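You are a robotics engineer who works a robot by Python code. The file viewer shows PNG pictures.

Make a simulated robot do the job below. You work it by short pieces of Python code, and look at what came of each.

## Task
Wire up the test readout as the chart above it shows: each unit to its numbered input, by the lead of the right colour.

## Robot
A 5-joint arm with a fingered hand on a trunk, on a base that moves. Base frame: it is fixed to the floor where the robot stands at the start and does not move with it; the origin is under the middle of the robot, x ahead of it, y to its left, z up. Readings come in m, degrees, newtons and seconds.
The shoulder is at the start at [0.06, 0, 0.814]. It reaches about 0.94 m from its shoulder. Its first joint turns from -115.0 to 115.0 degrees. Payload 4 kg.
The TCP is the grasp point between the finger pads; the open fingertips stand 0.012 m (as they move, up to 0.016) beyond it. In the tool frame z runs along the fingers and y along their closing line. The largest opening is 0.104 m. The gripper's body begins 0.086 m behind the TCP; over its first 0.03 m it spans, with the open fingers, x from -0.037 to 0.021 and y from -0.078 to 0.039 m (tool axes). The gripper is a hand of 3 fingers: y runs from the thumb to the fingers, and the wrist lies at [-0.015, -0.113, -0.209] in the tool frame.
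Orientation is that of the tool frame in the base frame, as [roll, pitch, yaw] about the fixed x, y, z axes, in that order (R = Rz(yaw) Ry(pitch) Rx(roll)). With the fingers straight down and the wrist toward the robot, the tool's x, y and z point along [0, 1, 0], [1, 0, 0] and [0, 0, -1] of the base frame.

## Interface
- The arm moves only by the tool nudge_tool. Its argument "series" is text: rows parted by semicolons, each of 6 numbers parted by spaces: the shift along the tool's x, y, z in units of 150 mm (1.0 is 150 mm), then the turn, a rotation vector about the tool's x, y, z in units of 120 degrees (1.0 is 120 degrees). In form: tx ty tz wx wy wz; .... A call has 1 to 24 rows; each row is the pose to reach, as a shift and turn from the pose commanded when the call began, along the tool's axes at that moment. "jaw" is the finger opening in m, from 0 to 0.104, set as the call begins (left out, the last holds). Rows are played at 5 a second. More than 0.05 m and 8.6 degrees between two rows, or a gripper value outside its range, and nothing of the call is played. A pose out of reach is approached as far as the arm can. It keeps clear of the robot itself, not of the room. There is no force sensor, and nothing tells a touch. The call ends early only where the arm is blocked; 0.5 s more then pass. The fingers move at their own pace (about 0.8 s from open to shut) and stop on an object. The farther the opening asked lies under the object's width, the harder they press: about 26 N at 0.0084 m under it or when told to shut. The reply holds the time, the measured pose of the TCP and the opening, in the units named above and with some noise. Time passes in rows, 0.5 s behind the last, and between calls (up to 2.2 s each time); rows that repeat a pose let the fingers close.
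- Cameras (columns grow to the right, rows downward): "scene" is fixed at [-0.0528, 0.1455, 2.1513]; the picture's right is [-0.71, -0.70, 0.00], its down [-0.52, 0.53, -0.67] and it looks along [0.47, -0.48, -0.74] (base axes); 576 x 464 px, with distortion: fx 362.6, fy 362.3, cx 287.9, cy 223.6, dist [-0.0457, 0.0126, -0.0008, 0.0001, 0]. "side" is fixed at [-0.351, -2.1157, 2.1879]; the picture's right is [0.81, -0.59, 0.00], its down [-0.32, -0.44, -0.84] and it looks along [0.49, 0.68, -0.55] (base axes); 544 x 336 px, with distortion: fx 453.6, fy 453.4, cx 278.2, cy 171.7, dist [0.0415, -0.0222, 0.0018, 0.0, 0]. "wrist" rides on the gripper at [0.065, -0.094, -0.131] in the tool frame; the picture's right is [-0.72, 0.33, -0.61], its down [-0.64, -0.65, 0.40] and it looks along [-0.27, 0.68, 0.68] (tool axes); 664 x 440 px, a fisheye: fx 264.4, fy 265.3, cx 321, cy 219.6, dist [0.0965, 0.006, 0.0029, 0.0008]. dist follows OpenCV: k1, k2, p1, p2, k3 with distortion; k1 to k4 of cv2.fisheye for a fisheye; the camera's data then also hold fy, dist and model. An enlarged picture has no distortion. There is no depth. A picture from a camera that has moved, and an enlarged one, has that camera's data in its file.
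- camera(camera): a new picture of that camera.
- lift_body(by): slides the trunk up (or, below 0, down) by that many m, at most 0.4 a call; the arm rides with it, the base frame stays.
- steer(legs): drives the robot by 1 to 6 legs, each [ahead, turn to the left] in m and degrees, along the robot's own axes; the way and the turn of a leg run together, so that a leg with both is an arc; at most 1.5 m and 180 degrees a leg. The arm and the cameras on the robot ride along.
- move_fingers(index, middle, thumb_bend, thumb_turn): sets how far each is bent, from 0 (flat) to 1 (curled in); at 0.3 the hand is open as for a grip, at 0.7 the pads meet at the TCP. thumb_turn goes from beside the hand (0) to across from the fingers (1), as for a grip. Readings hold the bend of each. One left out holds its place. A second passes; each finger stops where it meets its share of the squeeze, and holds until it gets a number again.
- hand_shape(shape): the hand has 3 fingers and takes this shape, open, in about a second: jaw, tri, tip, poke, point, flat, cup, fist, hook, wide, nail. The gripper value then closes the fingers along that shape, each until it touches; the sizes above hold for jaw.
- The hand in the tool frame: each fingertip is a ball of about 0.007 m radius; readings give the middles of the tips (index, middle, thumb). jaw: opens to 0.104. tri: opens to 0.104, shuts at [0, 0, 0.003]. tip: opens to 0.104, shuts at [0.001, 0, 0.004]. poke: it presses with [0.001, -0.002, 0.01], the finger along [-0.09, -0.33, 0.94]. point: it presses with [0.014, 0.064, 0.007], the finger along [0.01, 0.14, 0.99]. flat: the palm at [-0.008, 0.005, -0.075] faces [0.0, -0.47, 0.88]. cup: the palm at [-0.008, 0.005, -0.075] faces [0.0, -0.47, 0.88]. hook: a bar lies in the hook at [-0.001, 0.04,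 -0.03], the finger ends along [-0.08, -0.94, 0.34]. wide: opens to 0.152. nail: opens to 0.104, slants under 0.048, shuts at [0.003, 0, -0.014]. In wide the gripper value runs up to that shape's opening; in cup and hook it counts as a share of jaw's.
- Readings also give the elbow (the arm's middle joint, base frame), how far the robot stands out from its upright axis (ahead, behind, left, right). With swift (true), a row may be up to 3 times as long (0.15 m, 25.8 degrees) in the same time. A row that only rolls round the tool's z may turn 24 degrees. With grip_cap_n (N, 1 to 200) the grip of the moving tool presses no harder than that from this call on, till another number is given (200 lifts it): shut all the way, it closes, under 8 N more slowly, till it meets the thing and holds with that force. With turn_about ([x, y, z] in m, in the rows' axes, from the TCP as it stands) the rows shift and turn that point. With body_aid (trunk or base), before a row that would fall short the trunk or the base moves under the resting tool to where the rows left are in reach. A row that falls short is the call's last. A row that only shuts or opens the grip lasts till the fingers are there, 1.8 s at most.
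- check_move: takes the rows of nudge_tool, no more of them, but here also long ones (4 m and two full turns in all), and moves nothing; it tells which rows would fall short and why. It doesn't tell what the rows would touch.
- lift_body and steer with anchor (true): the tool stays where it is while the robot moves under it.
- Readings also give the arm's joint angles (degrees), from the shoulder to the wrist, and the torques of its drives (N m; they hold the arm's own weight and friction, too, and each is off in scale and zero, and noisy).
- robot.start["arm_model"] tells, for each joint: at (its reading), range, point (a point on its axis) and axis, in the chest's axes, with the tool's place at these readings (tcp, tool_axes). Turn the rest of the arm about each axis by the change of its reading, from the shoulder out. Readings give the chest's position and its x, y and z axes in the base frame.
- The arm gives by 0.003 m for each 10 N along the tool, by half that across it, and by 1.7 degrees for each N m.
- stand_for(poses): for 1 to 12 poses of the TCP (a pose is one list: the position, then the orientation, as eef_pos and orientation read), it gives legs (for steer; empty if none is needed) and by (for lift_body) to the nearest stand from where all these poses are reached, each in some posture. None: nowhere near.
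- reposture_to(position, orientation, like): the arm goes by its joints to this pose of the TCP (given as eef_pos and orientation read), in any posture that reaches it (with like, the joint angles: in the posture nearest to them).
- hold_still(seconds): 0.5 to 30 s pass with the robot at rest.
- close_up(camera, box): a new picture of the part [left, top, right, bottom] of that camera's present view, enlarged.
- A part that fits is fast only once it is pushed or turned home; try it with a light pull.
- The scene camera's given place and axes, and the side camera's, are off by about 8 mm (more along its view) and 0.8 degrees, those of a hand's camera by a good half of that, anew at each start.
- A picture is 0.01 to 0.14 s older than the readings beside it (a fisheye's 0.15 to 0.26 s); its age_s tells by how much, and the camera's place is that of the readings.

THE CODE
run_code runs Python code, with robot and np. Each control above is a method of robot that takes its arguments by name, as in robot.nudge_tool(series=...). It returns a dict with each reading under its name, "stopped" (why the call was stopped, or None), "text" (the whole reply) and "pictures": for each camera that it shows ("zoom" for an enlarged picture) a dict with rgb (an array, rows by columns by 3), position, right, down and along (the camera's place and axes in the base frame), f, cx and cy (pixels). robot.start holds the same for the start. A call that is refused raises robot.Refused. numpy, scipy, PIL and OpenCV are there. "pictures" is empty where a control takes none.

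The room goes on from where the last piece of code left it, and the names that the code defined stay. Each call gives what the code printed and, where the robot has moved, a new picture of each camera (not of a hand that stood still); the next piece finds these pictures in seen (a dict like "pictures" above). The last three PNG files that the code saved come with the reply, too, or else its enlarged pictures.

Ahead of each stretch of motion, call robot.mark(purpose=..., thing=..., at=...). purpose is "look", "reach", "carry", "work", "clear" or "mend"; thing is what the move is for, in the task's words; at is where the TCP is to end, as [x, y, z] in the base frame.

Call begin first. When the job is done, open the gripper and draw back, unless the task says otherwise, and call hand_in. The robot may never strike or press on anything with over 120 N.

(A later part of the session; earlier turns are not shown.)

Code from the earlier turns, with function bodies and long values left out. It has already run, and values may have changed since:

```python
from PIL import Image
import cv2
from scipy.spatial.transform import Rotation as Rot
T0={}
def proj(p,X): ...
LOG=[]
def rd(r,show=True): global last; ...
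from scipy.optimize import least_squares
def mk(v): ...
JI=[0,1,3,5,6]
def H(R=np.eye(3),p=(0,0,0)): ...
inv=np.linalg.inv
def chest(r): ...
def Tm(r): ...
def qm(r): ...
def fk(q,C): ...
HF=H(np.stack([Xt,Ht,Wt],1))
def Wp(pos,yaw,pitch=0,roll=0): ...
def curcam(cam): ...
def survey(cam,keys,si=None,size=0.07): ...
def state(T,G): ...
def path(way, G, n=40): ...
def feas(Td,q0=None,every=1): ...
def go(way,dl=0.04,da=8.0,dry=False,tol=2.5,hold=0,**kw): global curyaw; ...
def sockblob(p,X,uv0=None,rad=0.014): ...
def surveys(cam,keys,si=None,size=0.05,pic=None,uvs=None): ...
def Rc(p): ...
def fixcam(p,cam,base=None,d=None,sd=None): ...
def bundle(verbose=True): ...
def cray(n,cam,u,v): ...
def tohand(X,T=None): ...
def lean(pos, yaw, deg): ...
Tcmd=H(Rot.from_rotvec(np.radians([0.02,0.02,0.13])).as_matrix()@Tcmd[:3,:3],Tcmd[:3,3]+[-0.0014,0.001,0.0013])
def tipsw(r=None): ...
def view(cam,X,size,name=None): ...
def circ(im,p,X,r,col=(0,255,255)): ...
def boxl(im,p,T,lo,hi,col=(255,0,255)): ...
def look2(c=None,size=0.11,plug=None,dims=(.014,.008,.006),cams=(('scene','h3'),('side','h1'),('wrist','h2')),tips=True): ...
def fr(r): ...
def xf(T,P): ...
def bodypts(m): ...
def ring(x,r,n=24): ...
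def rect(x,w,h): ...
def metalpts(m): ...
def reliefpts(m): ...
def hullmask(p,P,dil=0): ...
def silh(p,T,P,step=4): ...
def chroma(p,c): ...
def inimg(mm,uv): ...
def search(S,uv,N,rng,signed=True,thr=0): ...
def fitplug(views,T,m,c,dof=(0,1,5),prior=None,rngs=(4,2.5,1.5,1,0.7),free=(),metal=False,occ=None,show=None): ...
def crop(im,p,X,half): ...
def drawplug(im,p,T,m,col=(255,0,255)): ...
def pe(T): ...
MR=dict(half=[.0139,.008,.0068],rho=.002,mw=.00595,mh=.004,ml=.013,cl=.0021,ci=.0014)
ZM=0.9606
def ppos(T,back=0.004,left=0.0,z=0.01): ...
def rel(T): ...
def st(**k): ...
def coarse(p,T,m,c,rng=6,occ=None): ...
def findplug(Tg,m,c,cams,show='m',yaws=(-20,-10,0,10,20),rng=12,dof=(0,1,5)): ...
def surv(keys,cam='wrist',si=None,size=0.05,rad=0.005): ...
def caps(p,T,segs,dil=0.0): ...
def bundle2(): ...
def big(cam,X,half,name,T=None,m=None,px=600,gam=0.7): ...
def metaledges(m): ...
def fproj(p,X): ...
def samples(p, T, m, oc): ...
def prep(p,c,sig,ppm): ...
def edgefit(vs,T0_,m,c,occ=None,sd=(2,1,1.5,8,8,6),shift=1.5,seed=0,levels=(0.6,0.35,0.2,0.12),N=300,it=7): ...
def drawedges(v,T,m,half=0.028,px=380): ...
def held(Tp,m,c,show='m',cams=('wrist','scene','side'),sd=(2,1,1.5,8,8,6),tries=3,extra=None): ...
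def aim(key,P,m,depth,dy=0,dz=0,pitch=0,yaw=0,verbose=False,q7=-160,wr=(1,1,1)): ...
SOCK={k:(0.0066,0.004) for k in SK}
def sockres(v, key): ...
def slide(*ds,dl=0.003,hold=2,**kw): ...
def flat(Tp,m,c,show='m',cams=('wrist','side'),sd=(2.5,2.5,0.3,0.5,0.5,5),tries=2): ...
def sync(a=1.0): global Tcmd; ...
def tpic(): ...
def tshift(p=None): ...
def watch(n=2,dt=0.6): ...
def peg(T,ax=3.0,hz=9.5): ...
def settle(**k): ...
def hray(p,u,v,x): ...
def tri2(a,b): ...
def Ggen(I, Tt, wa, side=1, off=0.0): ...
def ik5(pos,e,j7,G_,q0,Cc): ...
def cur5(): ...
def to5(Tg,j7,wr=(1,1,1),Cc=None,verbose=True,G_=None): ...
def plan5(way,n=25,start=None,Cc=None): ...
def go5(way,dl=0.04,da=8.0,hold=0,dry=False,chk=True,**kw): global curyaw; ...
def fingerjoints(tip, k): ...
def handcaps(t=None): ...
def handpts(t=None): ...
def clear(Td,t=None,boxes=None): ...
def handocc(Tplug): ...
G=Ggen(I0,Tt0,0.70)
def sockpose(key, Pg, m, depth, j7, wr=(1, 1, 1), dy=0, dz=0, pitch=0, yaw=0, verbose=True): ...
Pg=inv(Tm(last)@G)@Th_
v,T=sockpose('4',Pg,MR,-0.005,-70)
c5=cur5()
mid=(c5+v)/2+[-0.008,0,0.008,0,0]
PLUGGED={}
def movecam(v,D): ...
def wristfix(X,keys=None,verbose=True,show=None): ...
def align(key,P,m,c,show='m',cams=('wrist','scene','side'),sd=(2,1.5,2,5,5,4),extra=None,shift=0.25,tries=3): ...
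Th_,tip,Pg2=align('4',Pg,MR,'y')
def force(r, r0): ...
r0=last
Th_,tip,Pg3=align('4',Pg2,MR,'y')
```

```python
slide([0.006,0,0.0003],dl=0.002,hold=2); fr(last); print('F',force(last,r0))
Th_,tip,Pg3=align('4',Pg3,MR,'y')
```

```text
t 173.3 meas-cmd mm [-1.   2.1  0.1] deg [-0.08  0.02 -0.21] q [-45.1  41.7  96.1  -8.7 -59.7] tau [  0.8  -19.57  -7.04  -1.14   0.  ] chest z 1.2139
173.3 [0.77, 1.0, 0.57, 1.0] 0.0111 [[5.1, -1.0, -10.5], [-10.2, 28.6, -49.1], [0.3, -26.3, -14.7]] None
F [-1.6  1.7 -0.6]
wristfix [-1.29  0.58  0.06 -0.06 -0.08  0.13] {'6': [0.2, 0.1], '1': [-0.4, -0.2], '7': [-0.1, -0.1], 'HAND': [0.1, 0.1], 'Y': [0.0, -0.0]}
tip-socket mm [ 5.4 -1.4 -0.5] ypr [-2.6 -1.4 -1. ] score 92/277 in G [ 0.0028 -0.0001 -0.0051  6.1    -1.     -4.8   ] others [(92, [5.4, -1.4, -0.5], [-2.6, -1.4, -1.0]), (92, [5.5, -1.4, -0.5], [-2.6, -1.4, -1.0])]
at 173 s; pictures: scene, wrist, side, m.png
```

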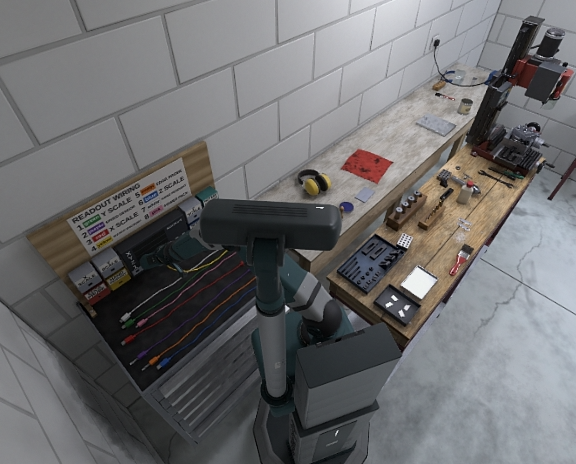

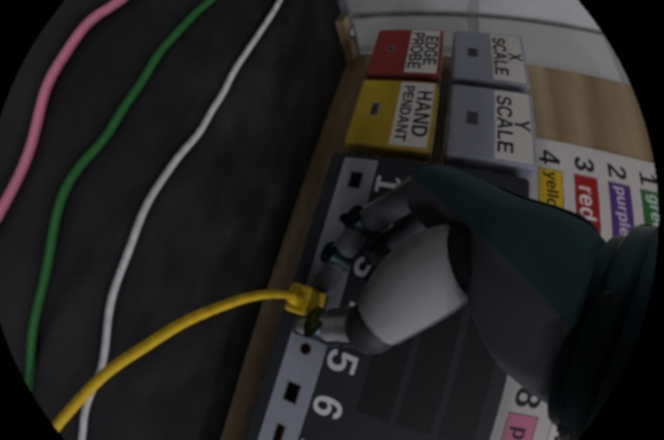

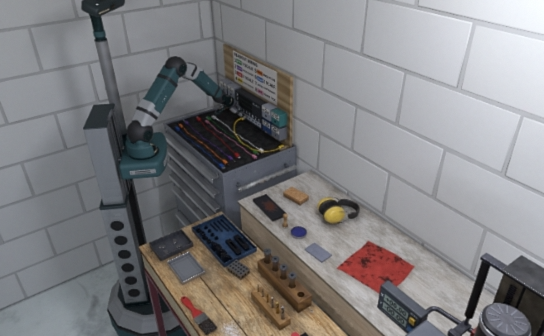

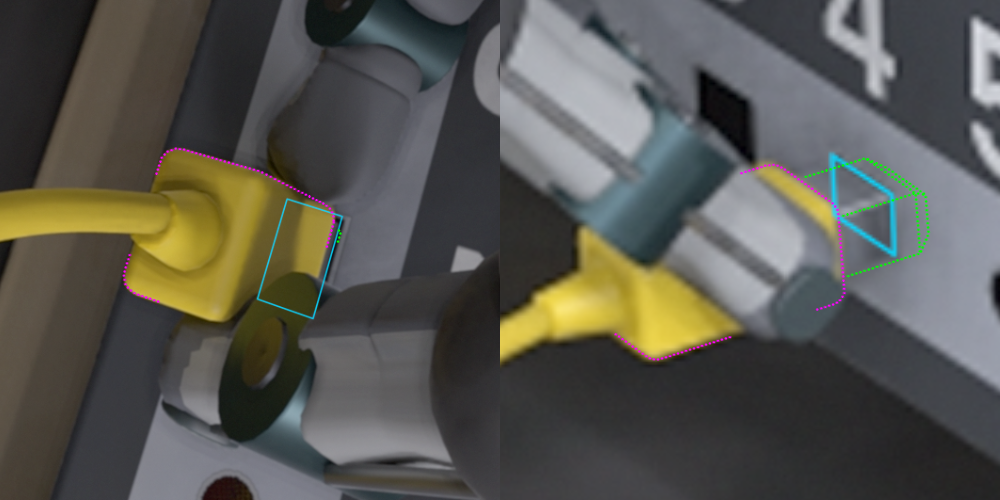

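```python
c=Th_[:3,3]+[0,0.015,0.005]
big('scene',c,0.05,'h3',px=700); big('side',c,0.05,'h1',px=700); big('wrist',c,0.045,'h2',px=700)
print(clear([Tm(last)])); print(np.round(xf(inv(Th_),tipsw())*1000,1))
for r in LOG[-12:]: print(r['time_s'],np.array(r['joint torques'])[JI],r['finger_gap'])
```

```text
{'panel': (np.float64(0.0), 'mid1', 0), 'board': (np.float64(46.0), 'mid1', 0), 'mat': (np.float64(63.4), 'thumbtip', 0)}
[[  0.2  16.    7.3]
 [-16.4  27.8  54. ]
 [  0.2  -9.7   2.8]]
159.3 [ -0.34 -19.64  -6.49   0.04   0.06] 0.0303
162.6 [ -0.5  -18.35  -5.14  -0.78   0.02] 0.0304
163.6 [ -0.07 -18.15  -5.69  -0.85   0.04] 0.0304
164.8 [ -0.96 -16.79  -4.96  -0.63   0.12] 0.0121
165.4 [ -0.96 -16.55  -4.49  -0.33   0.17] 0.0117
166.0 [ -1.05 -16.47  -4.45  -0.32   0.16] 0.0117
167.2 [ -0.3  -17.59  -5.94  -0.79   0.09] 0.0115
168.2 [ -0.41 -17.89  -5.63  -0.79   0.07] 0.0122
168.7 [ -0.31 -17.92  -5.77  -0.77   0.07] 0.0122
170.2 [ -0.67 -19.07  -6.12  -0.91   0.09] 0.0121
171.9 [  0.2  -19.71  -7.47  -1.26   0.  ] 0.0122
173.3 [  0.8  -19.57  -7.04  -1.14   0.  ] 0.0111
at 173 s; pictures: h3.png, h1.png, h2.png
```

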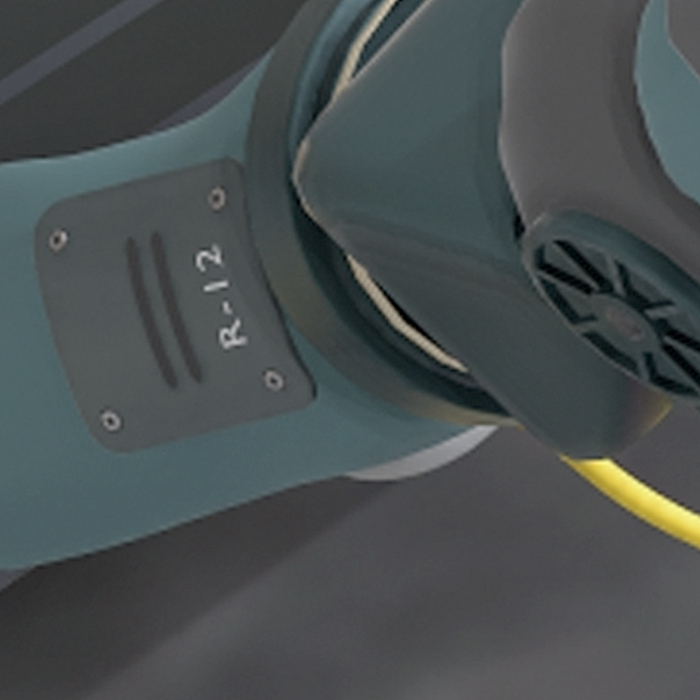

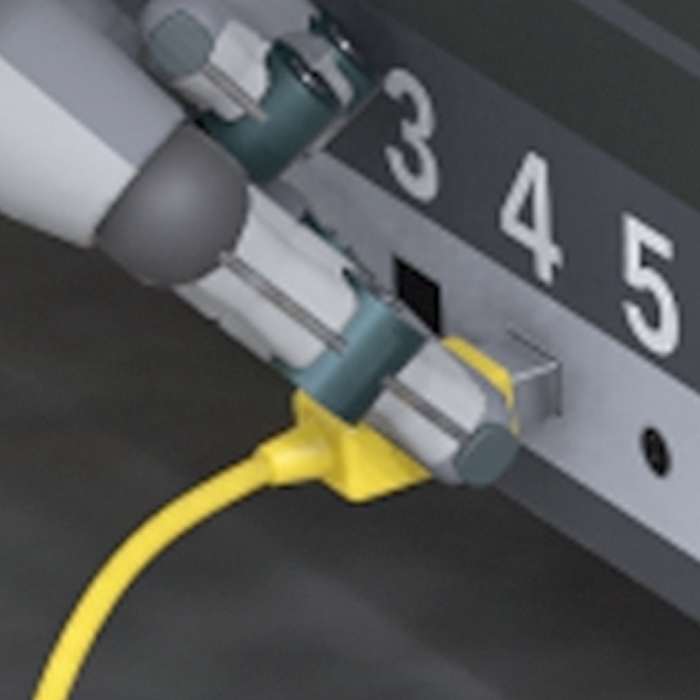

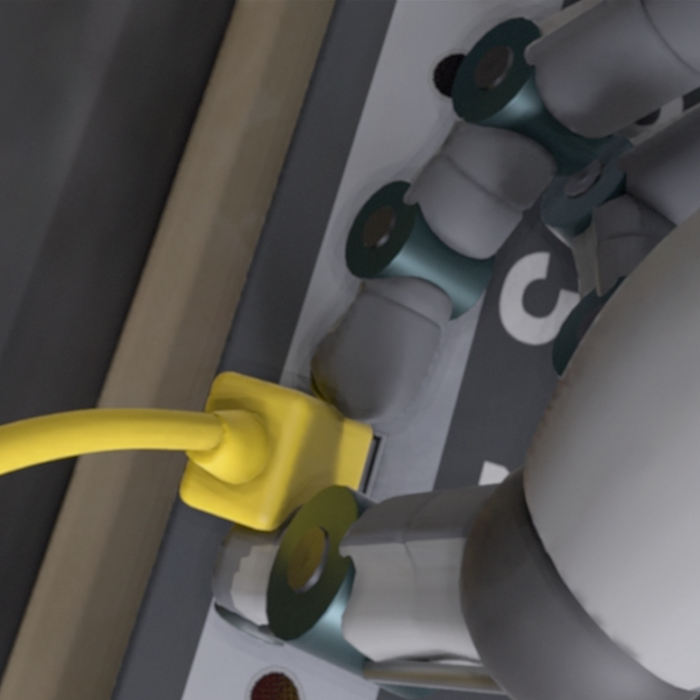

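```python
robot.mark(purpose="mend",thing="yellow plug: grip anew on the mat",at=[0.845,-0.116,0.972])
Pg=Pg3; Tp=Tcmd@G@Pg; print(pe(Tp))
dz=ZM+0.0068+0.0005-Th_[2,3]
c5=cur5()
go5([c5+[-0.012,-0.001,0,0,0],c5+[-0.026,-0.001,dz*0.5,0,0],c5+[-0.030,-0.001,dz,0,0]],dl=0.012,hold=2); fr(last)
def flat2(Tp,m,c,show='m',cams=('wrist','side','scene'),sd=(2.5,2.5,0.4,1,1,6),tries=3,fix=True,shift=0.4):
    D=wristfix(Tp[:3,3]) if fix else np.eye(4); occ0=handocc(Tp); vs=[]
    for cm in cams:
        v=view(cm,xf(Tp,[0.005,0,0])[0],(0.075 if cm=='wrist' else 0.055)+(0.03 if m['ml']>0.02 else 0))
        if v is None: continue
        v['oc0']=occ0(v)
        if cm!='wrist':
            bm=hullmask(v,xf(Tp,bodypts(m))); fr_=((chroma(v,c)>(100 if c=='w' else 22))&(hullmask(v,xf(Tp,bodypts(m)),6)>0)).sum()/max(bm.sum(),1)
            if fr_<0.12: continue
        else: v=movecam(v,D)
        vs.append(v)
    R=[]
    for s in range(tries):
        T,sc,tot=edgefit(vs,Tp,m,c,lambda p:p['oc0'],sd,shift=shift,seed=s,levels=(1.0,0.5,0.25,0.12)); R.append((sc,T,tot,[(v['cx'],v['cy'],v.get('shift')) for v in vs]))
    R.sort(key=lambda z:-z[0]); sc,T,tot,sh=R[0]
    for v,q in zip(vs,sh): v['cx'],v['cy']=q[:2]
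    global Dfix; Dfix=D
    print('plug',pe(T),'score %.0f/%d'%(sc,tot),[np.round(q[2],1) for q in sh if q[2] is not None],[(round(z[0]),pe(z[1]).tolist()) for z in R[1:] if np.linalg.norm(z[1]-T)>0.02])
    tw=xf(D,tipsw()); v_=xf(inv(T),tw); print(' tips in plug frame',np.round(v_[[0,2]]*1000,1).tolist(),'above mat',np.round((tw[[0,2],2]-ZM)*1000,1),'true-cmd',np.round(((D@Tm(last)@G)[:3,3]-(Tcmd@G)[:3,3])*1000,1))
    if show: Image.fromarray(np.hstack([drawedges(v,T,m,px=400) for v in vs])).save(show+'.png')
    return T
Ty=flat2(Tcmd@G@Pg,MR,'y',sd=(2.5,2.5,1.5,6,6,6))
```

```text
[ 0.8731 -0.1155  1.0289 -2.6    -1.3    -0.8   ]
clear mm {'panel': (np.float64(-1.0), 'mid1', 0), 'board': (np.float64(45.0), 'mid1', 0), 'mat': (np.float64(2.1), 'thumbtip', 74)}
Traceback (most recent call last):
  File "code104", line 6, in <module>
    go5([c5+[-0.012,-0.001,0,0,0],c5+[-0.026,-0.001,dz*0.5,0,0],c5+[-0.030,-0.001,dz,0,0]],dl=0.012,hold=2); fr(last)
    ~~~^^^^^^^^^^^^^^^^^^^^^^^^^^^^^^^^^^^^^^^^^^^^^^^^^^^^^^^^^^^^^^^^^^^^^^^^^^^^^^^^^^^^^^^^^^^^^^^^^^^^
  File "code93", line 37, in go5
    if chk and min(v[0] for v in cl.values())<-0.5: raise RuntimeError('would touch')
                                                    ^^^^^^^^^^^^^^^^^^^^^^^^^^^^^^^^^
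RuntimeError: would touch
at 173 s; pictures: none, as the robot has not moved
```

```python
def flat2(Tp,m,c,show='m',cams=('wrist','side','scene'),sd=(2.5,2.5,0.4,1,1,6),tries=3,fix=True,shift=0.4):
    global Dfix
    D=wristfix(Tp[:3,3]) if fix else np.eye(4); occ0=handocc(Tp); vs=[]
    for cm in cams:
        v=view(cm,xf(Tp,[0.005,0,0])[0],(0.075 if cm=='wrist' else 0.055)+(0.03 if m['ml']>0.02 else 0))
        if v is None: continue
        v['oc0']=occ0(v)
        if cm!='wrist':
            bm=hullmask(v,xf(Tp,bodypts(m))); fr_=((chroma(v,c)>(100 if c=='w' else 22))&(hullmask(v,xf(Tp,bodypts(m)),6)>0)).sum()/max(bm.sum(),1)
            if fr_<0.12: continue
        else: v=movecam(v,D)
        vs.append(v)
    R=[]
    for s in range(tries):
        T,sc,tot=edgefit(vs,Tp,m,c,lambda p:p['oc0'],sd,shift=shift,seed=s,levels=(1.0,0.5,0.25,0.12)); R.append((sc,T,tot,[(v['cx'],v['cy'],v.get('shift')) for v in vs]))
    R.sort(key=lambda z:-z[0]); sc,T,tot,sh=R[0]
    for v,q in zip(vs,sh): v['cx'],v['cy']=q[:2]
    Dfix=D
    print('plug',pe(T),'score %.0f/%d'%(sc,tot),[np.round(q[2],1) for q in sh if q[2] is not None],[(round(z[0]),pe(z[1]).tolist()) for z in R[1:] if np.linalg.norm(z[1]-T)>0.02])
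    tw=xf(D,tipsw()); v_=xf(inv(T),tw); print(' tips in plug frame',np.round(v_[[0,2]]*1000,1).tolist(),'above mat',np.round((tw[[0,2],2]-ZM)*1000,1),'true-cmd',np.round(((D@Tm(last)@G)[:3,3]-(Tcmd@G)[:3,3])*1000,1))
    if show: Image.fromarray(np.hstack([drawedges(v,T,m,px=400) for v in vs])).save(show+'.png')
    return T
go5([c5+[-0.012,-0.001,0,0,0],c5+[-0.026,-0.001,dz*0.5,0,0],c5+[-0.030,-0.001,dz,0,0]],dl=0.012,hold=2,chk=False); fr(last)
Ty=flat2(Tcmd@G@Pg,MR,'y',sd=(2.5,2.5,1.5,6,6,6))
```

```text
clear mm {'panel': (np.float64(-1.0), 'mid1', 0), 'board': (np.float64(45.0), 'mid1', 0), 'mat': (np.float64(2.1), 'thumbtip', 74)}
t 175.3 meas-cmd mm [ 0.8  0.3 -0.2] deg [ 0.08  0.07 -0.14] q [-45.7  45.9 101.8 -18.8 -59.7] tau [ -0.54 -19.71  -5.52  -0.77   0.09] chest z 1.2139
175.3 [0.77, 1.0, 0.58, 1.0] 0.0106 [[5.2, -0.8, -8.9], [-10.2, 28.6, -49.1], [-2.9, -24.1, -15.0]] None
wristfix [-1.06 -0.18 -0.79  0.02 -0.02  0.07] {'5': [0.3, 0.0], '6': [-0.2, -0.0], 'HAND': [-0.0, -0.0]}
plug [ 0.8456 -0.1129  0.9686 -4.2    -3.1    -2.9   ] score 154/297 [array([0. , 0.1])] []
 tips in plug frame [[-3.1, 13.4, 5.1], [-1.2, -11.9, 3.8]] above mat [12.2 12.3] true-cmd [-0.3  0.2 -1. ]
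at 175 s; pictures: scene, wrist, side, m.png
```

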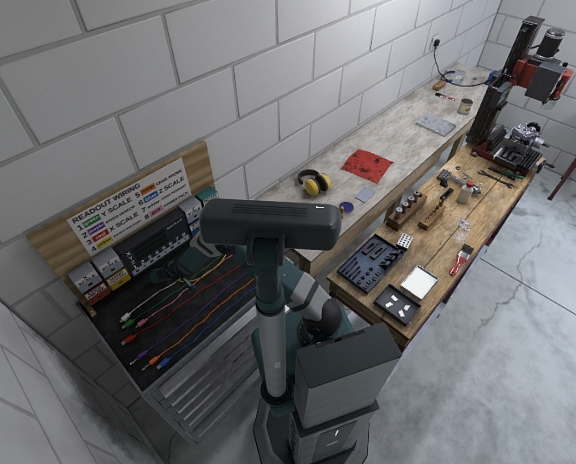

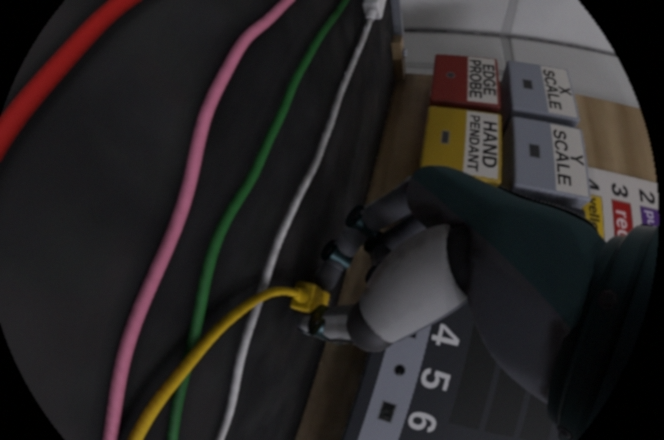

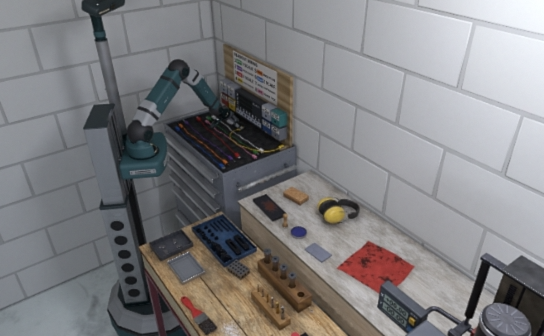

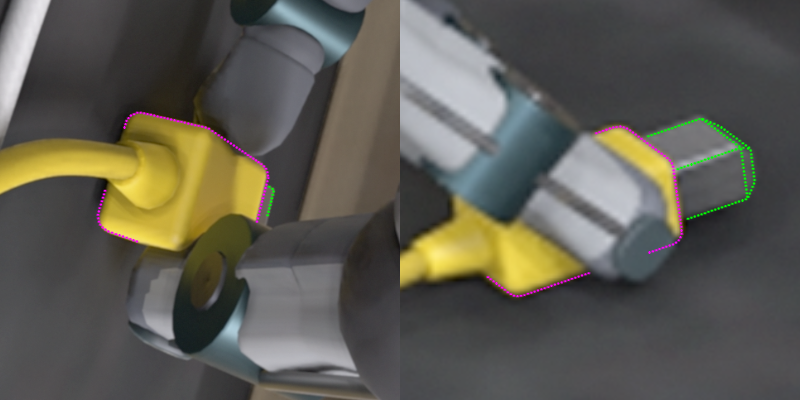

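```python
st(index=0.77,thumb_bend=0.44)
slide([-0.004,0.001,-0.0035],dl=0.003,hold=2); fr(last)
Ty=flat2(Wp([Ty[0,3]-0.002,Ty[1,3]-0.002,ZM+0.0068],-3),MR,'y',sd=(3,3,0.4,1,1,8))
```

```text
176.5 [0.77, 1.0, 0.5, 1.0] 0.0218 [[5.2, -1.4, -11.7], [-9.6, 29.1, -51.1], [-1.5, -36.0, -23.1]] None
    [ -0.26 -19.16  -5.55  -0.75   0.06]
t 177.9 meas-cmd mm [ 1.4  1.4 -1.4] deg [ 0.12  0.16 -0.04] q [-45.9  46.  102.5 -19.6 -59.6] tau [ -0.61 -18.74  -5.34  -0.86   0.12] chest z 1.2139
177.9 [0.77, 1.0, 0.39, 1.0] 0.0282 [[4.8, -0.6, -11.1], [-9.6, 29.1, -51.1], [-0.1, -40.9, -27.5]] None
wristfix [-1.91  0.14 -1.85  0.03 -0.02  0.15] {'5': [0.1, 0.0], '6': [-0.2, -0.0], 'HAND': [-0.0, -0.1]}
plug [ 0.8423 -0.1156  0.9667 17.9     0.5     0.2   ] score 129/293 [array([0.1, 0. ])] []
 tips in plug frame [[1.2, 19.1, 2.0], [-21.5, -18.2, -0.3]] above mat [8.2 6. ] true-cmd [-0.5  1.5 -3.3]
at 178 s; pictures: scene, wrist, side, m.png
```

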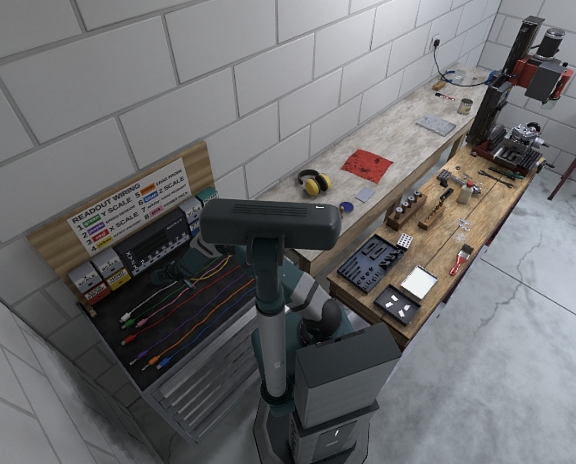

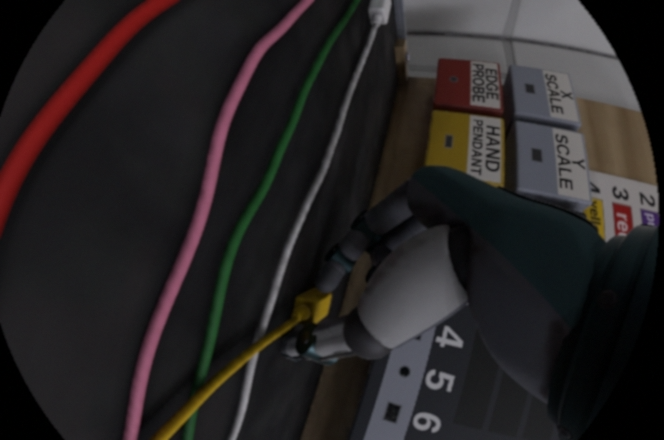

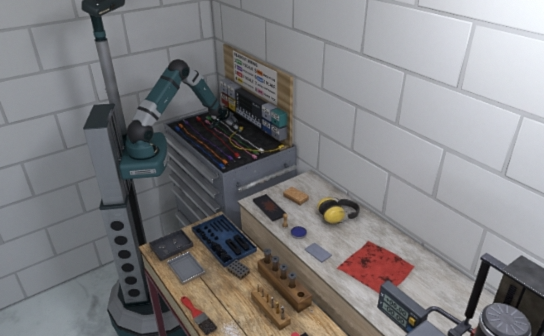

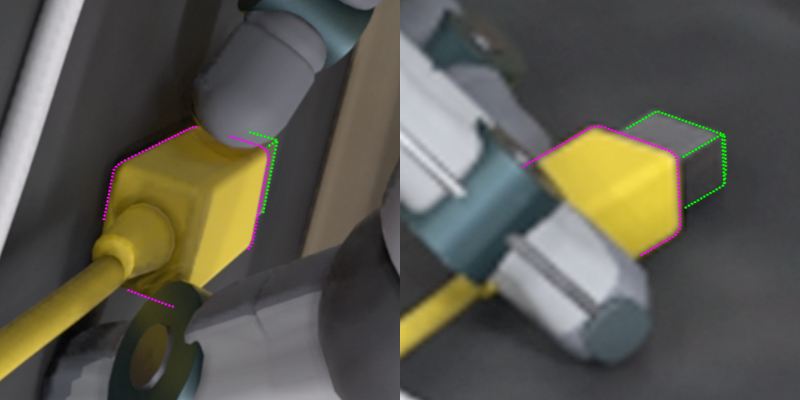

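```python
Ty=flat2(Ty@Wp([0,0,0],5),MR,'y',sd=(2,2,0.4,1,1,6))
c5=cur5(); Cc=chest(last)
for dj,dz_ in((0,0),(-4,0.001),(-8,0.001)):
    q,_=ik5(c5[:3]+[0,0,dz_],c5[3],c5[4]+dj,G,qm(last),Cc); T=fk(q,Cc)
    W=xf(T@HF,np.array([[5,-1.5,-11.3],[5,2,-5.5],[0,-40.9,-27.5],[0,-32,-19.5],[0,-22,-11.3]])/1000); v_=xf(inv(Ty),W); v_[:,2]=W[:,2]-ZM
    print(dj,np.round(v_*1000,1).tolist())
```

```text
wristfix [-1.99  0.15 -1.82  0.01 -0.02  0.12] {'5': [0.1, -0.0], '6': [-0.1, 0.0], 'HAND': [-0.0, -0.0]}
plug [ 0.8426 -0.1156  0.9667 18.2     0.3     0.4   ] score 140/291 [array([-0. ,  0.1])] []
 tips in plug frame [[0.9, 19.2, 2.0], [-21.9, -18.0, -0.0]] above mat [8.2 6. ] true-cmd [-0.6  1.6 -3.2]
0 [[0.5, 16.9, 11.1], [6.1, 19.9, 8.8], [-21.9, -19.7, 9.1], [-12.8, -12.0, 7.6], [-3.2, -3.4, 6.4]]
-4 [[-0.2, 17.3, 11.3], [5.3, 20.4, 8.8], [-20.8, -20.3, 11.3], [-12.1, -12.3, 9.4], [-3.0, -3.3, 7.7]]
-8 [[-0.9, 17.6, 10.4], [4.4, 20.9, 7.8], [-19.7, -20.9, 12.6], [-11.4, -12.6, 10.2], [-2.7, -3.3, 8.0]]
at 178 s; pictures: m.png
```

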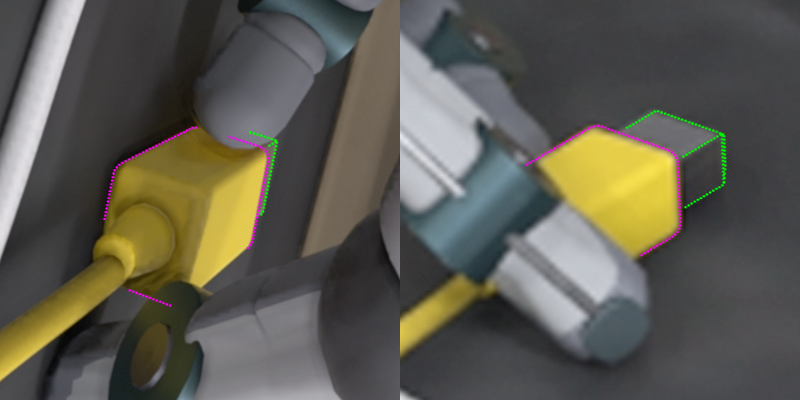

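```python
robot.mark(purpose="reach",thing="yellow lead's plug",at=[0.84,-0.114,0.969])
c5=cur5(); go5([c5+[0.0028,-0.0005,0.0012,0,-4]],hold=1,chk=False)
st(thumb_bend=0.66)
for i in range(2):
    rd(robot.hold_still(seconds=0.5),False); fr(last); print(np.array(last['joint torques'])[JI])
Ty=flat2(Wp([Ty[0,3]+0.005,Ty[1,3]+0.010,ZM+0.0068],0),MR,'y',sd=(3,4,1,5,5,10))
```

```text
clear mm {'panel': (np.float64(36.4), 'mid1', 0), 'board': (np.float64(79.7), 'mid1', 24), 'mat': (np.float64(1.2), 'thumbtip', 0)}
t 178.7 meas-cmd mm [ 1.5  1.2 -0.5] deg [-0.05  0.07 -0.17] q [-46.   46.2 102.2 -19.4 -63.5] tau [ -0.1  -19.29  -5.6   -0.83   0.11] chest z 1.2139
179.9 [0.76, 1.0, 0.67, 1.0] 0.0119 [[4.7, -0.9, -8.6], [-9.6, 29.1, -51.1], [-2.6, -26.5, -15.1]] None
    [ -0.77 -18.49  -5.14  -0.49   0.12]
180.4 [0.76, 1.0, 0.58, 1.0] 0.0125 [[4.1, 0.0, -7.5], [-9.6, 29.1, -51.1], [-1.7, -25.7, -14.5]] None
[ -0.48 -18.23  -5.41  -0.74   0.11]
180.9 [0.76, 1.0, 0.58, 1.0] 0.0126 [[4.1, 0.0, -7.5], [-9.6, 29.1, -51.1], [-1.7, -25.7, -14.5]] None
[ -0.47 -19.    -5.62  -0.84   0.1 ]
wristfix [-0.88 -0.05 -1.08 -0.05 -0.01  0.13] {'5': [0.1, 0.1], '6': [-0.1, -0.0], 'HAND': [-0.0, -0.0]}
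plug [ 0.848  -0.1127  0.969  -3.7     7.6     2.6   ] score 56/245 [array([-0.2,  0.2])] [(41, [0.8471, -0.1124, 0.9688, -2.1, 7.8, -7.6])]
 tips in plug frame [[-5.3, 16.1, -1.3], [-4.3, -11.2, -0.4]] above mat [8.5 8. ] true-cmd [ 0.5  1.4 -1.7]
at 181 s; pictures: scene, wrist, side, m.png
```

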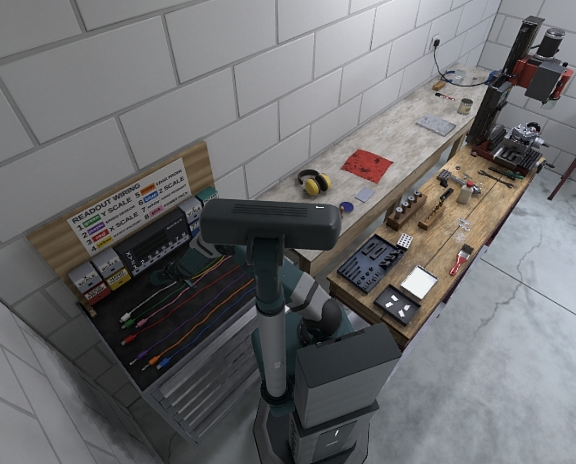

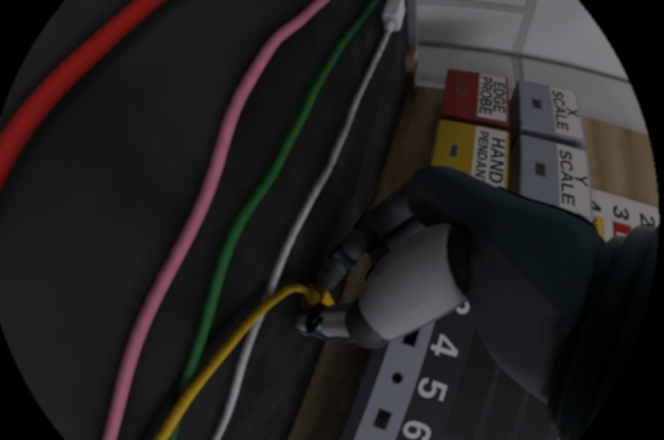

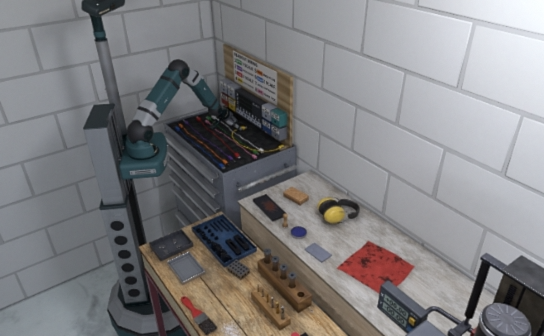

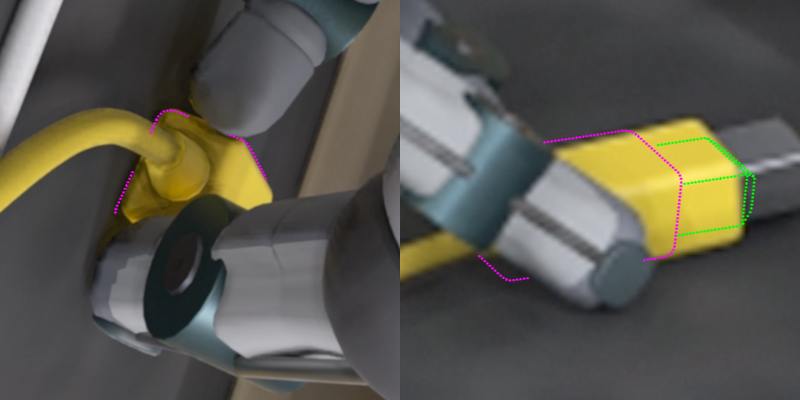

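```python
Ty=flat2(Wp([0.857,-0.116,ZM+0.0068],-18),MR,'y',sd=(3,3,1,5,5,8))
```

```text
wristfix [-0.78 -0.04 -1.1  -0.04 -0.01  0.15] {'5': [0.1, 0.1], '6': [-0.1, -0.1], 'HAND': [-0.0, -0.1]}
plug [  0.8578  -0.1129   0.9669 -10.4     -0.5     -1.5   ] score 132/255 [array([ 0., -0.])] []
 tips in plug frame [[-16.6, 13.8, 2.6], [-12.6, -13.2, 1.4]] above mat [8.5 8. ] true-cmd [ 0.6  1.4 -1.8]
at 181 s; pictures: m.png
```

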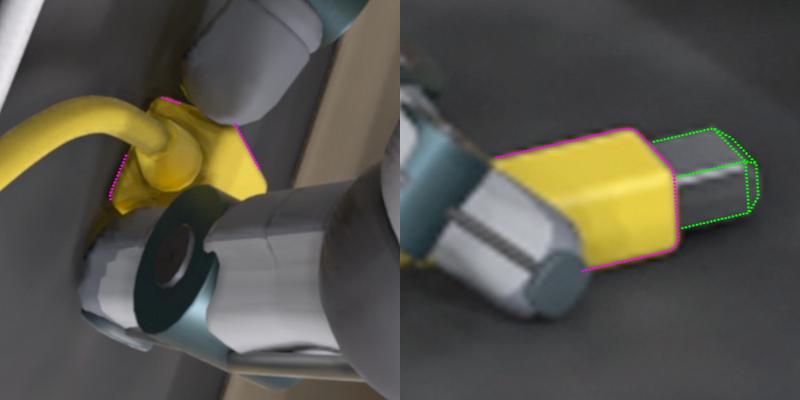

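```python
robot.mark(purpose="carry",thing="yellow lead's plug to input 4",at=[0.85,-0.11,1.03])
Pg=inv(Dfix@Tm(last)@G)@Ty; print(pe(Pg))
v,T=sockpose('4',Pg,MR,-0.007,-70); c5=cur5()
go5([c5+[-0.002,0,0.015,0,0],v],hold=3,dl=0.025,chk=False); fr(last)
Th_,tip,Pg=align('4',Pg,MR,'y',sd=(3,2,3,8,8,8)); print(np.round(xf(inv(Pg)@inv(G),np.array(last['fingertips']))*1000,1))
```

```text
[ 0.0178  0.0032 -0.0022 -5.      0.4    -2.7   ]
q [-46.7  38.6 103.7 -13.  -68.6] res r,p,y [-5.2 -1.8 -6.6] mm [-0.  0. -0.]
clear mm {'panel': (np.float64(35.7), 'mid1', 13), 'board': (np.float64(79.7), 'mid1', 0), 'mat': (np.float64(1.8), 'thumbtip', 0)}
t 182.3 meas-cmd mm [ 0.2  0.7 -0.2] deg [ 0.18 -0.03 -0.06] q [-46.7  38.8 103.4 -13.  -68.4] tau [ -0.26 -17.73  -6.05  -0.85   0.1 ] chest z 1.2139
182.3 [0.76, 1.0, 0.58, 1.0] 0.0126 [[4.1, 0.0, -7.5], [-9.6, 29.1, -51.1], [-1.7, -25.7, -14.5]] None
wristfix [-0.95 -0.41 -0.36 -0.1  -0.05  0.03] {'6': [0.1, 0.3], '7': [-0.2, -0.1], 'HAND': [0.1, 0.0], 'Y': [-0.1, -0.1]}
tip-socket mm [-6.4  1.4 -0.3] ypr [-7.8 -4.4 -5.5] score 100/245 in G [ 0.0192  0.005  -0.0029 -6.4    -1.7    -3.3   ] others [(100, [-6.4, 1.4, -0.3], [-7.7, -4.3, -5.5]), (100, [-6.3, 1.5, -0.4], [-7.7, -4.2, -5.8])]
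[[-18.   11.3   4. ]
 [-41.4  17.9  52.5]
 [-13.4 -15.6   2.4]]
at 182 s; pictures: scene, wrist, side, m.png
```

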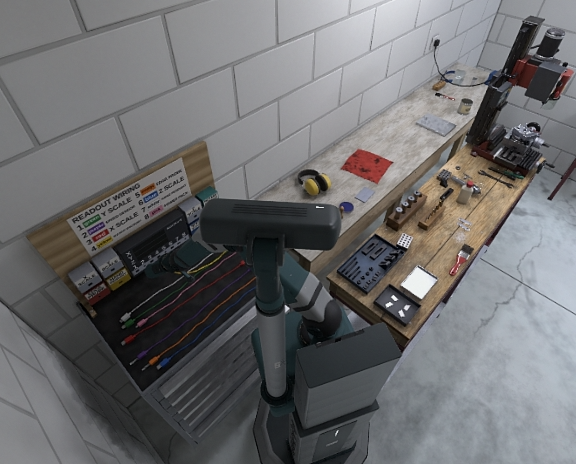

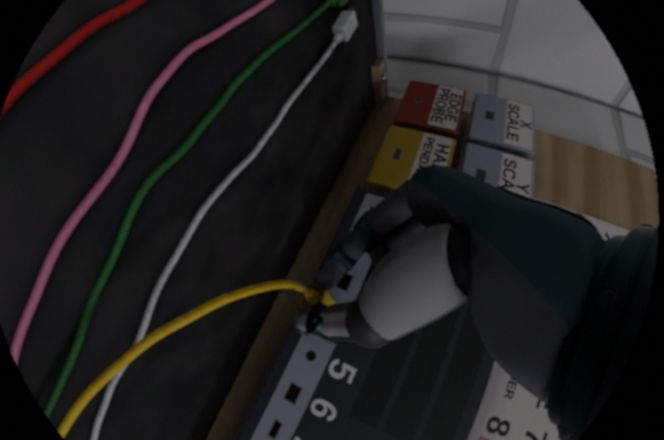

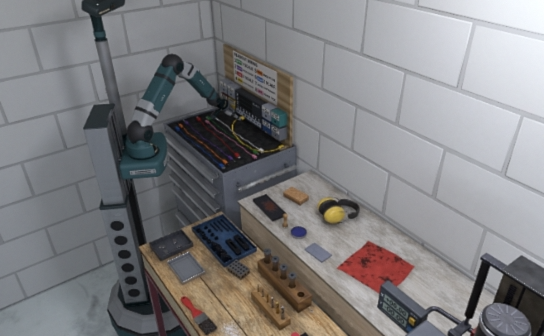

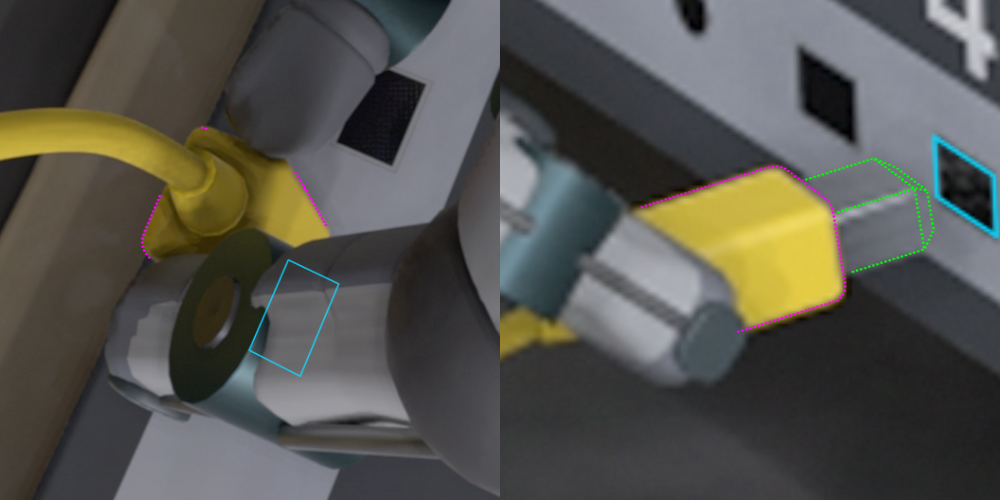

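```python
robot.mark(purpose="work",thing="yellow plug into input 4",at=[0.86,-0.116,1.034])
# offset between where the commanded pose puts the tip and where the pictures see it
def tipof(T,P,m): return xf(T@G@P,[m['half'][0]+m['ml'],0,0])[0]
off=tipof(Tcmd,Pg,MR)-T0['4']-tip; print('cmd-true mm',np.round(off*1000,1))
va,T=sockpose('4',Pg,MR,-0.002+off[0],-70,wr=(1.3,2,1),dy=off[1],dz=off[2]); Pa=T@G@Pg; print(pe(Pa))
vb=va+[0.005,-0.0004,0,0,0]
r0=last
go5([va,vb],dl=0.003,hold=0); 
lat=0.045*np.sin(np.radians(pe(Pa)[3])); dzp=0.045*np.sin(np.radians(-pe(Pa)[4]))
slide([0.002,lat*0.8,dzp*0.8],[0.004,lat*0.2,dzp*0.2],dl=0.003,hold=1); fr(last); print('F',force(last,r0))
Ts=Wp(T0['4']+[0.006-0.0269,0,0],0); Th_,tip,Pg2=align('4',inv(Tm(last)@G)@Ts,MR,'y',sd=(3,2,2,4,4,4)); print(np.round(xf(inv(Pg2)@inv(G),np.array(last['fingertips']))*1000,1))
```

```text
cmd-true mm [ 0.7 -0.2  0.6]
q [-46.4  38.9 100.8  -8.1 -65.8] res r,p,y [-4.9 -0.8 -9.9] mm [-0.  0. -0.]
[ 0.8644 -0.1082  1.0302 -9.9    -1.2    -4.8   ]
clear mm {'panel': (np.float64(23.2), 'mid1', 49), 'board': (np.float64(69.2), 'mid1', 49), 'mat': (np.float64(62.4), 'idxtip', 0)}
t 183.7 meas-cmd mm [ 1.3  0.8 -0.4] deg [-0.09 -0.21  0.08] q [-46.2  39.8  99.4  -7.7 -65.9] tau [ -0.31 -18.37  -7.04  -1.01   0.06] chest z 1.2139
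t 185.1 meas-cmd mm [-2.5  1.6 -0.9] deg [-0.5  -0.3  -0.27] q [-45.6  39.9  98.9  -7.2 -66.3] tau [  2.31 -19.88  -8.21  -1.71  -0.17] chest z 1.2147
185.1 [0.75, 1.0, 0.57, 1.0] 0.0137 [[3.7, 0.4, -5.6], [-9.6, 29.1, -51.1], [-2.7, -25.5, -14.3]] None
F [-4.   2.9 -2.4]
wristfix [-1.81 -0.17 -0.3  -0.04 -0.04  0.04] {'6': [0.1, 0.2], '7': [-0.1, -0.1], 'HAND': [0.1, -0.0], 'Y': [-0.1, -0.1]}
tip-socket mm [ 4.9 -0.2 -0.9] ypr [ 0.4  4.1 -0.9] score 83/221 in G [ 0.0182  0.0069 -0.0018  4.4     3.6     1.1   ] others [(83, [4.9, -0.2, -0.8], [0.4, 4.1, -1.0]), (83, [4.9, -0.2, -0.9], [0.5, 4.1, -0.9])]
[[-13.2  13.6  -0.2]
 [-40.4  27.5  46. ]
 [-14.6 -14.4   1.8]]
at 185 s; pictures: scene, wrist, side, m.png
```

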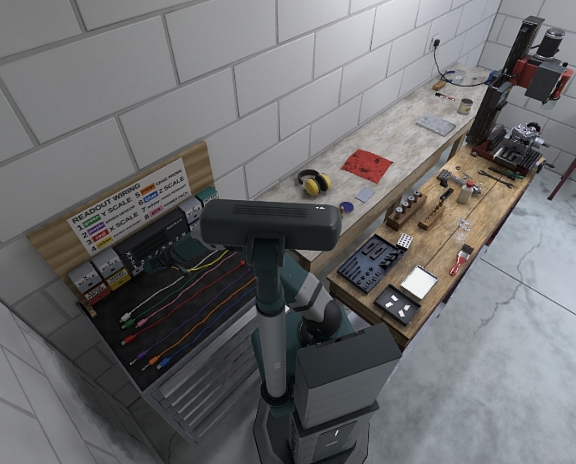

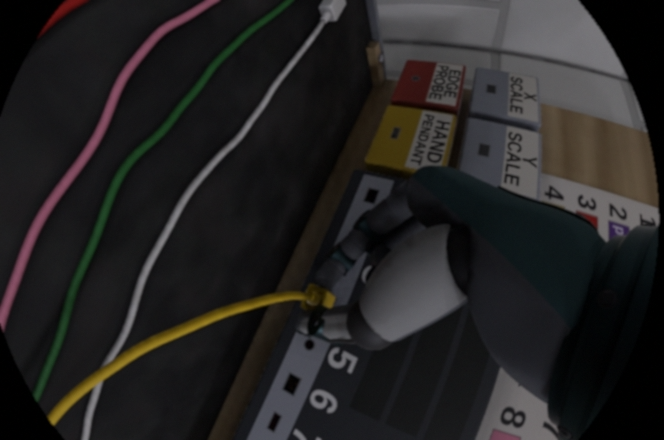

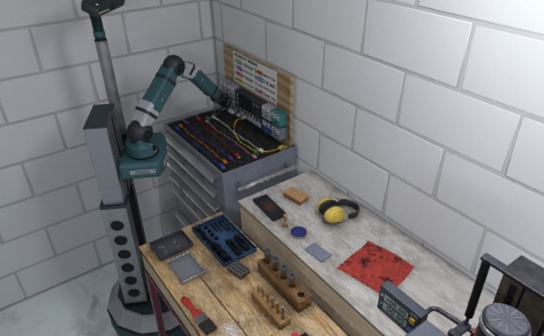

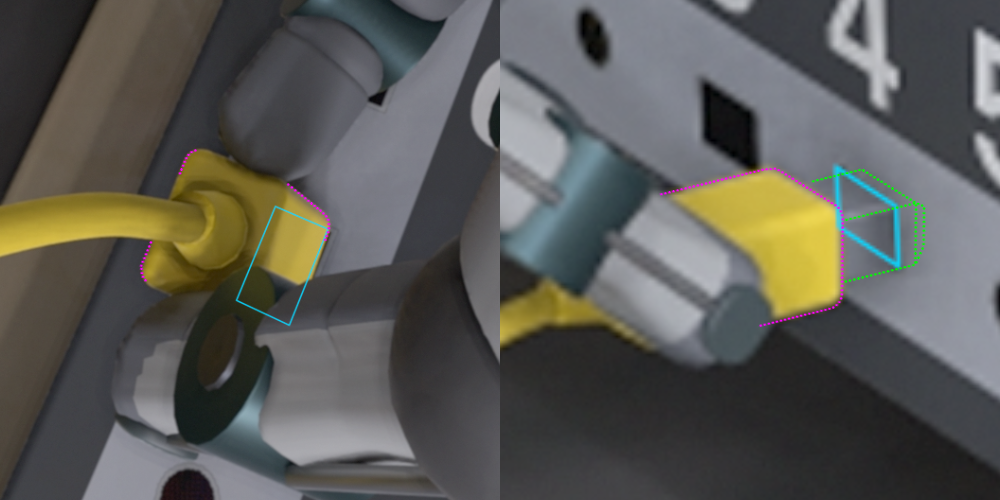

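```python
slide([0.001,0.0003,-0.0025],[0.005,0,0],dl=0.0025,hold=1); fr(last); print('F',force(last,r0))
Ts=Wp(T0['4']+[0.008-0.0269,0,0],0); Th_,tip,Pg2=align('4',inv(Tm(last)@G)@Ts,MR,'y',sd=(3,1.5,1.5,4,4,4)); print(np.round(xf(inv(Pg2)@inv(G),np.array(last['fingertips']))*1000,1))
```

```text
t 186.3 meas-cmd mm [-2.3  2.   1.2] deg [-0.37 -0.13 -0.6 ] q [-45.4  40.8  97.7  -6.8 -66.3] tau [  3.08 -19.1   -9.73  -2.13  -0.32] chest z 1.2147
186.3 [0.76, 1.0, 0.58, 1.0] 0.0142 [[4.4, -0.4, -6.1], [-9.6, 29.1, -51.1], [-3.4, -26.7, -15.5]] None
F [-8.7  3.1 -0.4]
wristfix [-1.77 -0.02 -0.84  0.1  -0.    0.08] {'6': [0.1, 0.2], '1': [-0.3, -0.1], '7': [-0.1, -0.1], 'HAND': [0.1, 0.0], 'Y': [0.0, -0.0]}
tip-socket mm [ 7.8  0.1 -0.5] ypr [ 3.9  0.9 -0.7] score 85/241 in G [ 0.0151  0.0045 -0.002   8.1     0.1     0.9   ] others [(84, [7.9, 0.1, -0.4], [3.8, 0.8, -0.8]), (84, [7.8, 0.1, -0.5], [3.9, 0.9, -0.7])]
[[ -9.7  15.5   0.4]
 [-32.3  31.6  48.6]
 [-12.3 -13.1   3.6]]
at 186 s; pictures: scene, wrist, side, m.png
```

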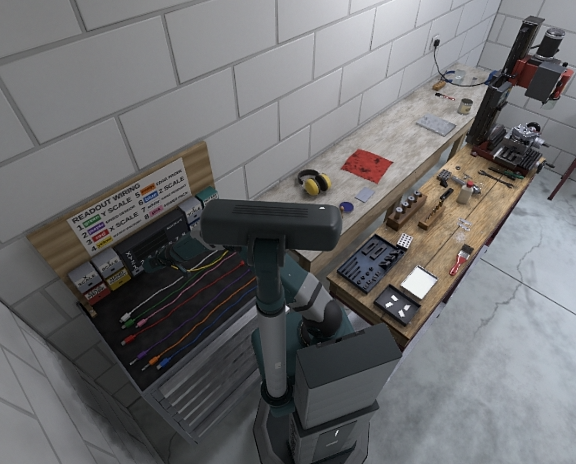

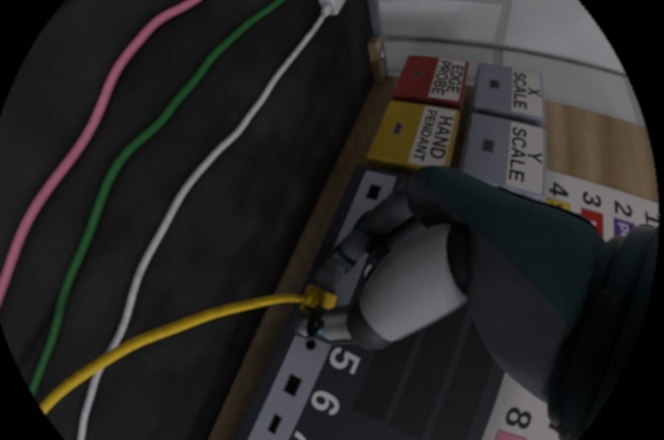

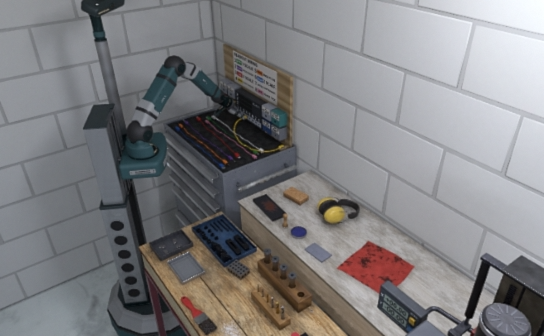

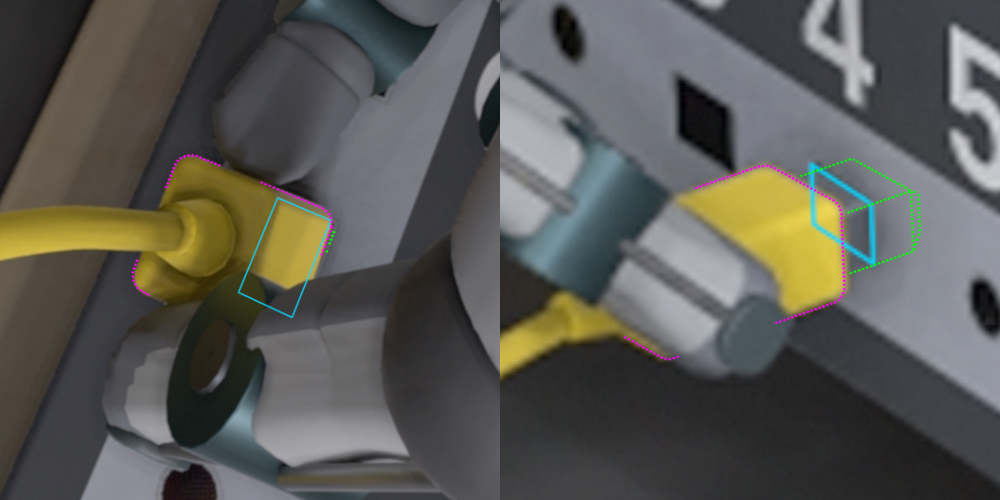

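```python
slide([0,0.0018,-0.0005],[0.006,0,0],dl=0.002,hold=1,grip_cap_n=18); fr(last); print('F',force(last,r0))
Ts=Wp(T0['4']+[0.012-0.0269,0,0],0); Th_,tip,Pg2=align('4',inv(Tm(last)@G)@Ts,MR,'y',sd=(3,1.5,1.5,4,4,4)); print(np.round(xf(inv(Pg2)@inv(G),np.array(last['fingertips']))*1000,1)); print(clear([Tm(last)]))
```

```text
t 187.4 meas-cmd mm [-1.   1.   0.1] deg [-0.37 -0.13 -0.6 ] q [-45.3  41.7  95.9  -6.  -66.3] tau [  0.97 -19.23  -8.63  -1.77  -0.13] chest z 1.2147
187.4 [0.76, 1.0, 0.67, 1.0] 0.0135 [[5.0, -0.9, -6.7], [-9.6, 29.1, -51.1], [-4.8, -26.6, -13.8]] None
F [-4.9  0.7 -1.2]
wristfix [-1.49 -0.73 -1.46  0.07 -0.04  0.15] {'6': [0.2, 0.2], '1': [-0.3, -0.1], '7': [-0.1, -0.1], 'HAND': [0.1, 0.1], 'Y': [0.1, -0.0]}
tip-socket mm [ 8.5  0.7 -1. ] ypr [ 2.7 -0.   0.2] score 83/241 in G [ 0.0082  0.0051 -0.0008  6.9    -0.7     1.9   ] others [(83, [8.5, 0.7, -1.1], [2.8, -0.0, 0.3]), (83, [8.6, 0.7, -1.1], [2.7, -0.0, 0.2])]
[[ -4.1  13.5  -1.1]
 [-25.4  30.4  47.4]
 [ -3.1 -14.6   2.7]]
{'panel': (np.float64(5.9), 'mid1', 0), 'board': (np.float64(51.9), 'mid1', 0), 'mat': (np.float64(62.0), 'idxtip', 0)}
at 187 s; pictures: scene, wrist, side, m.png
```

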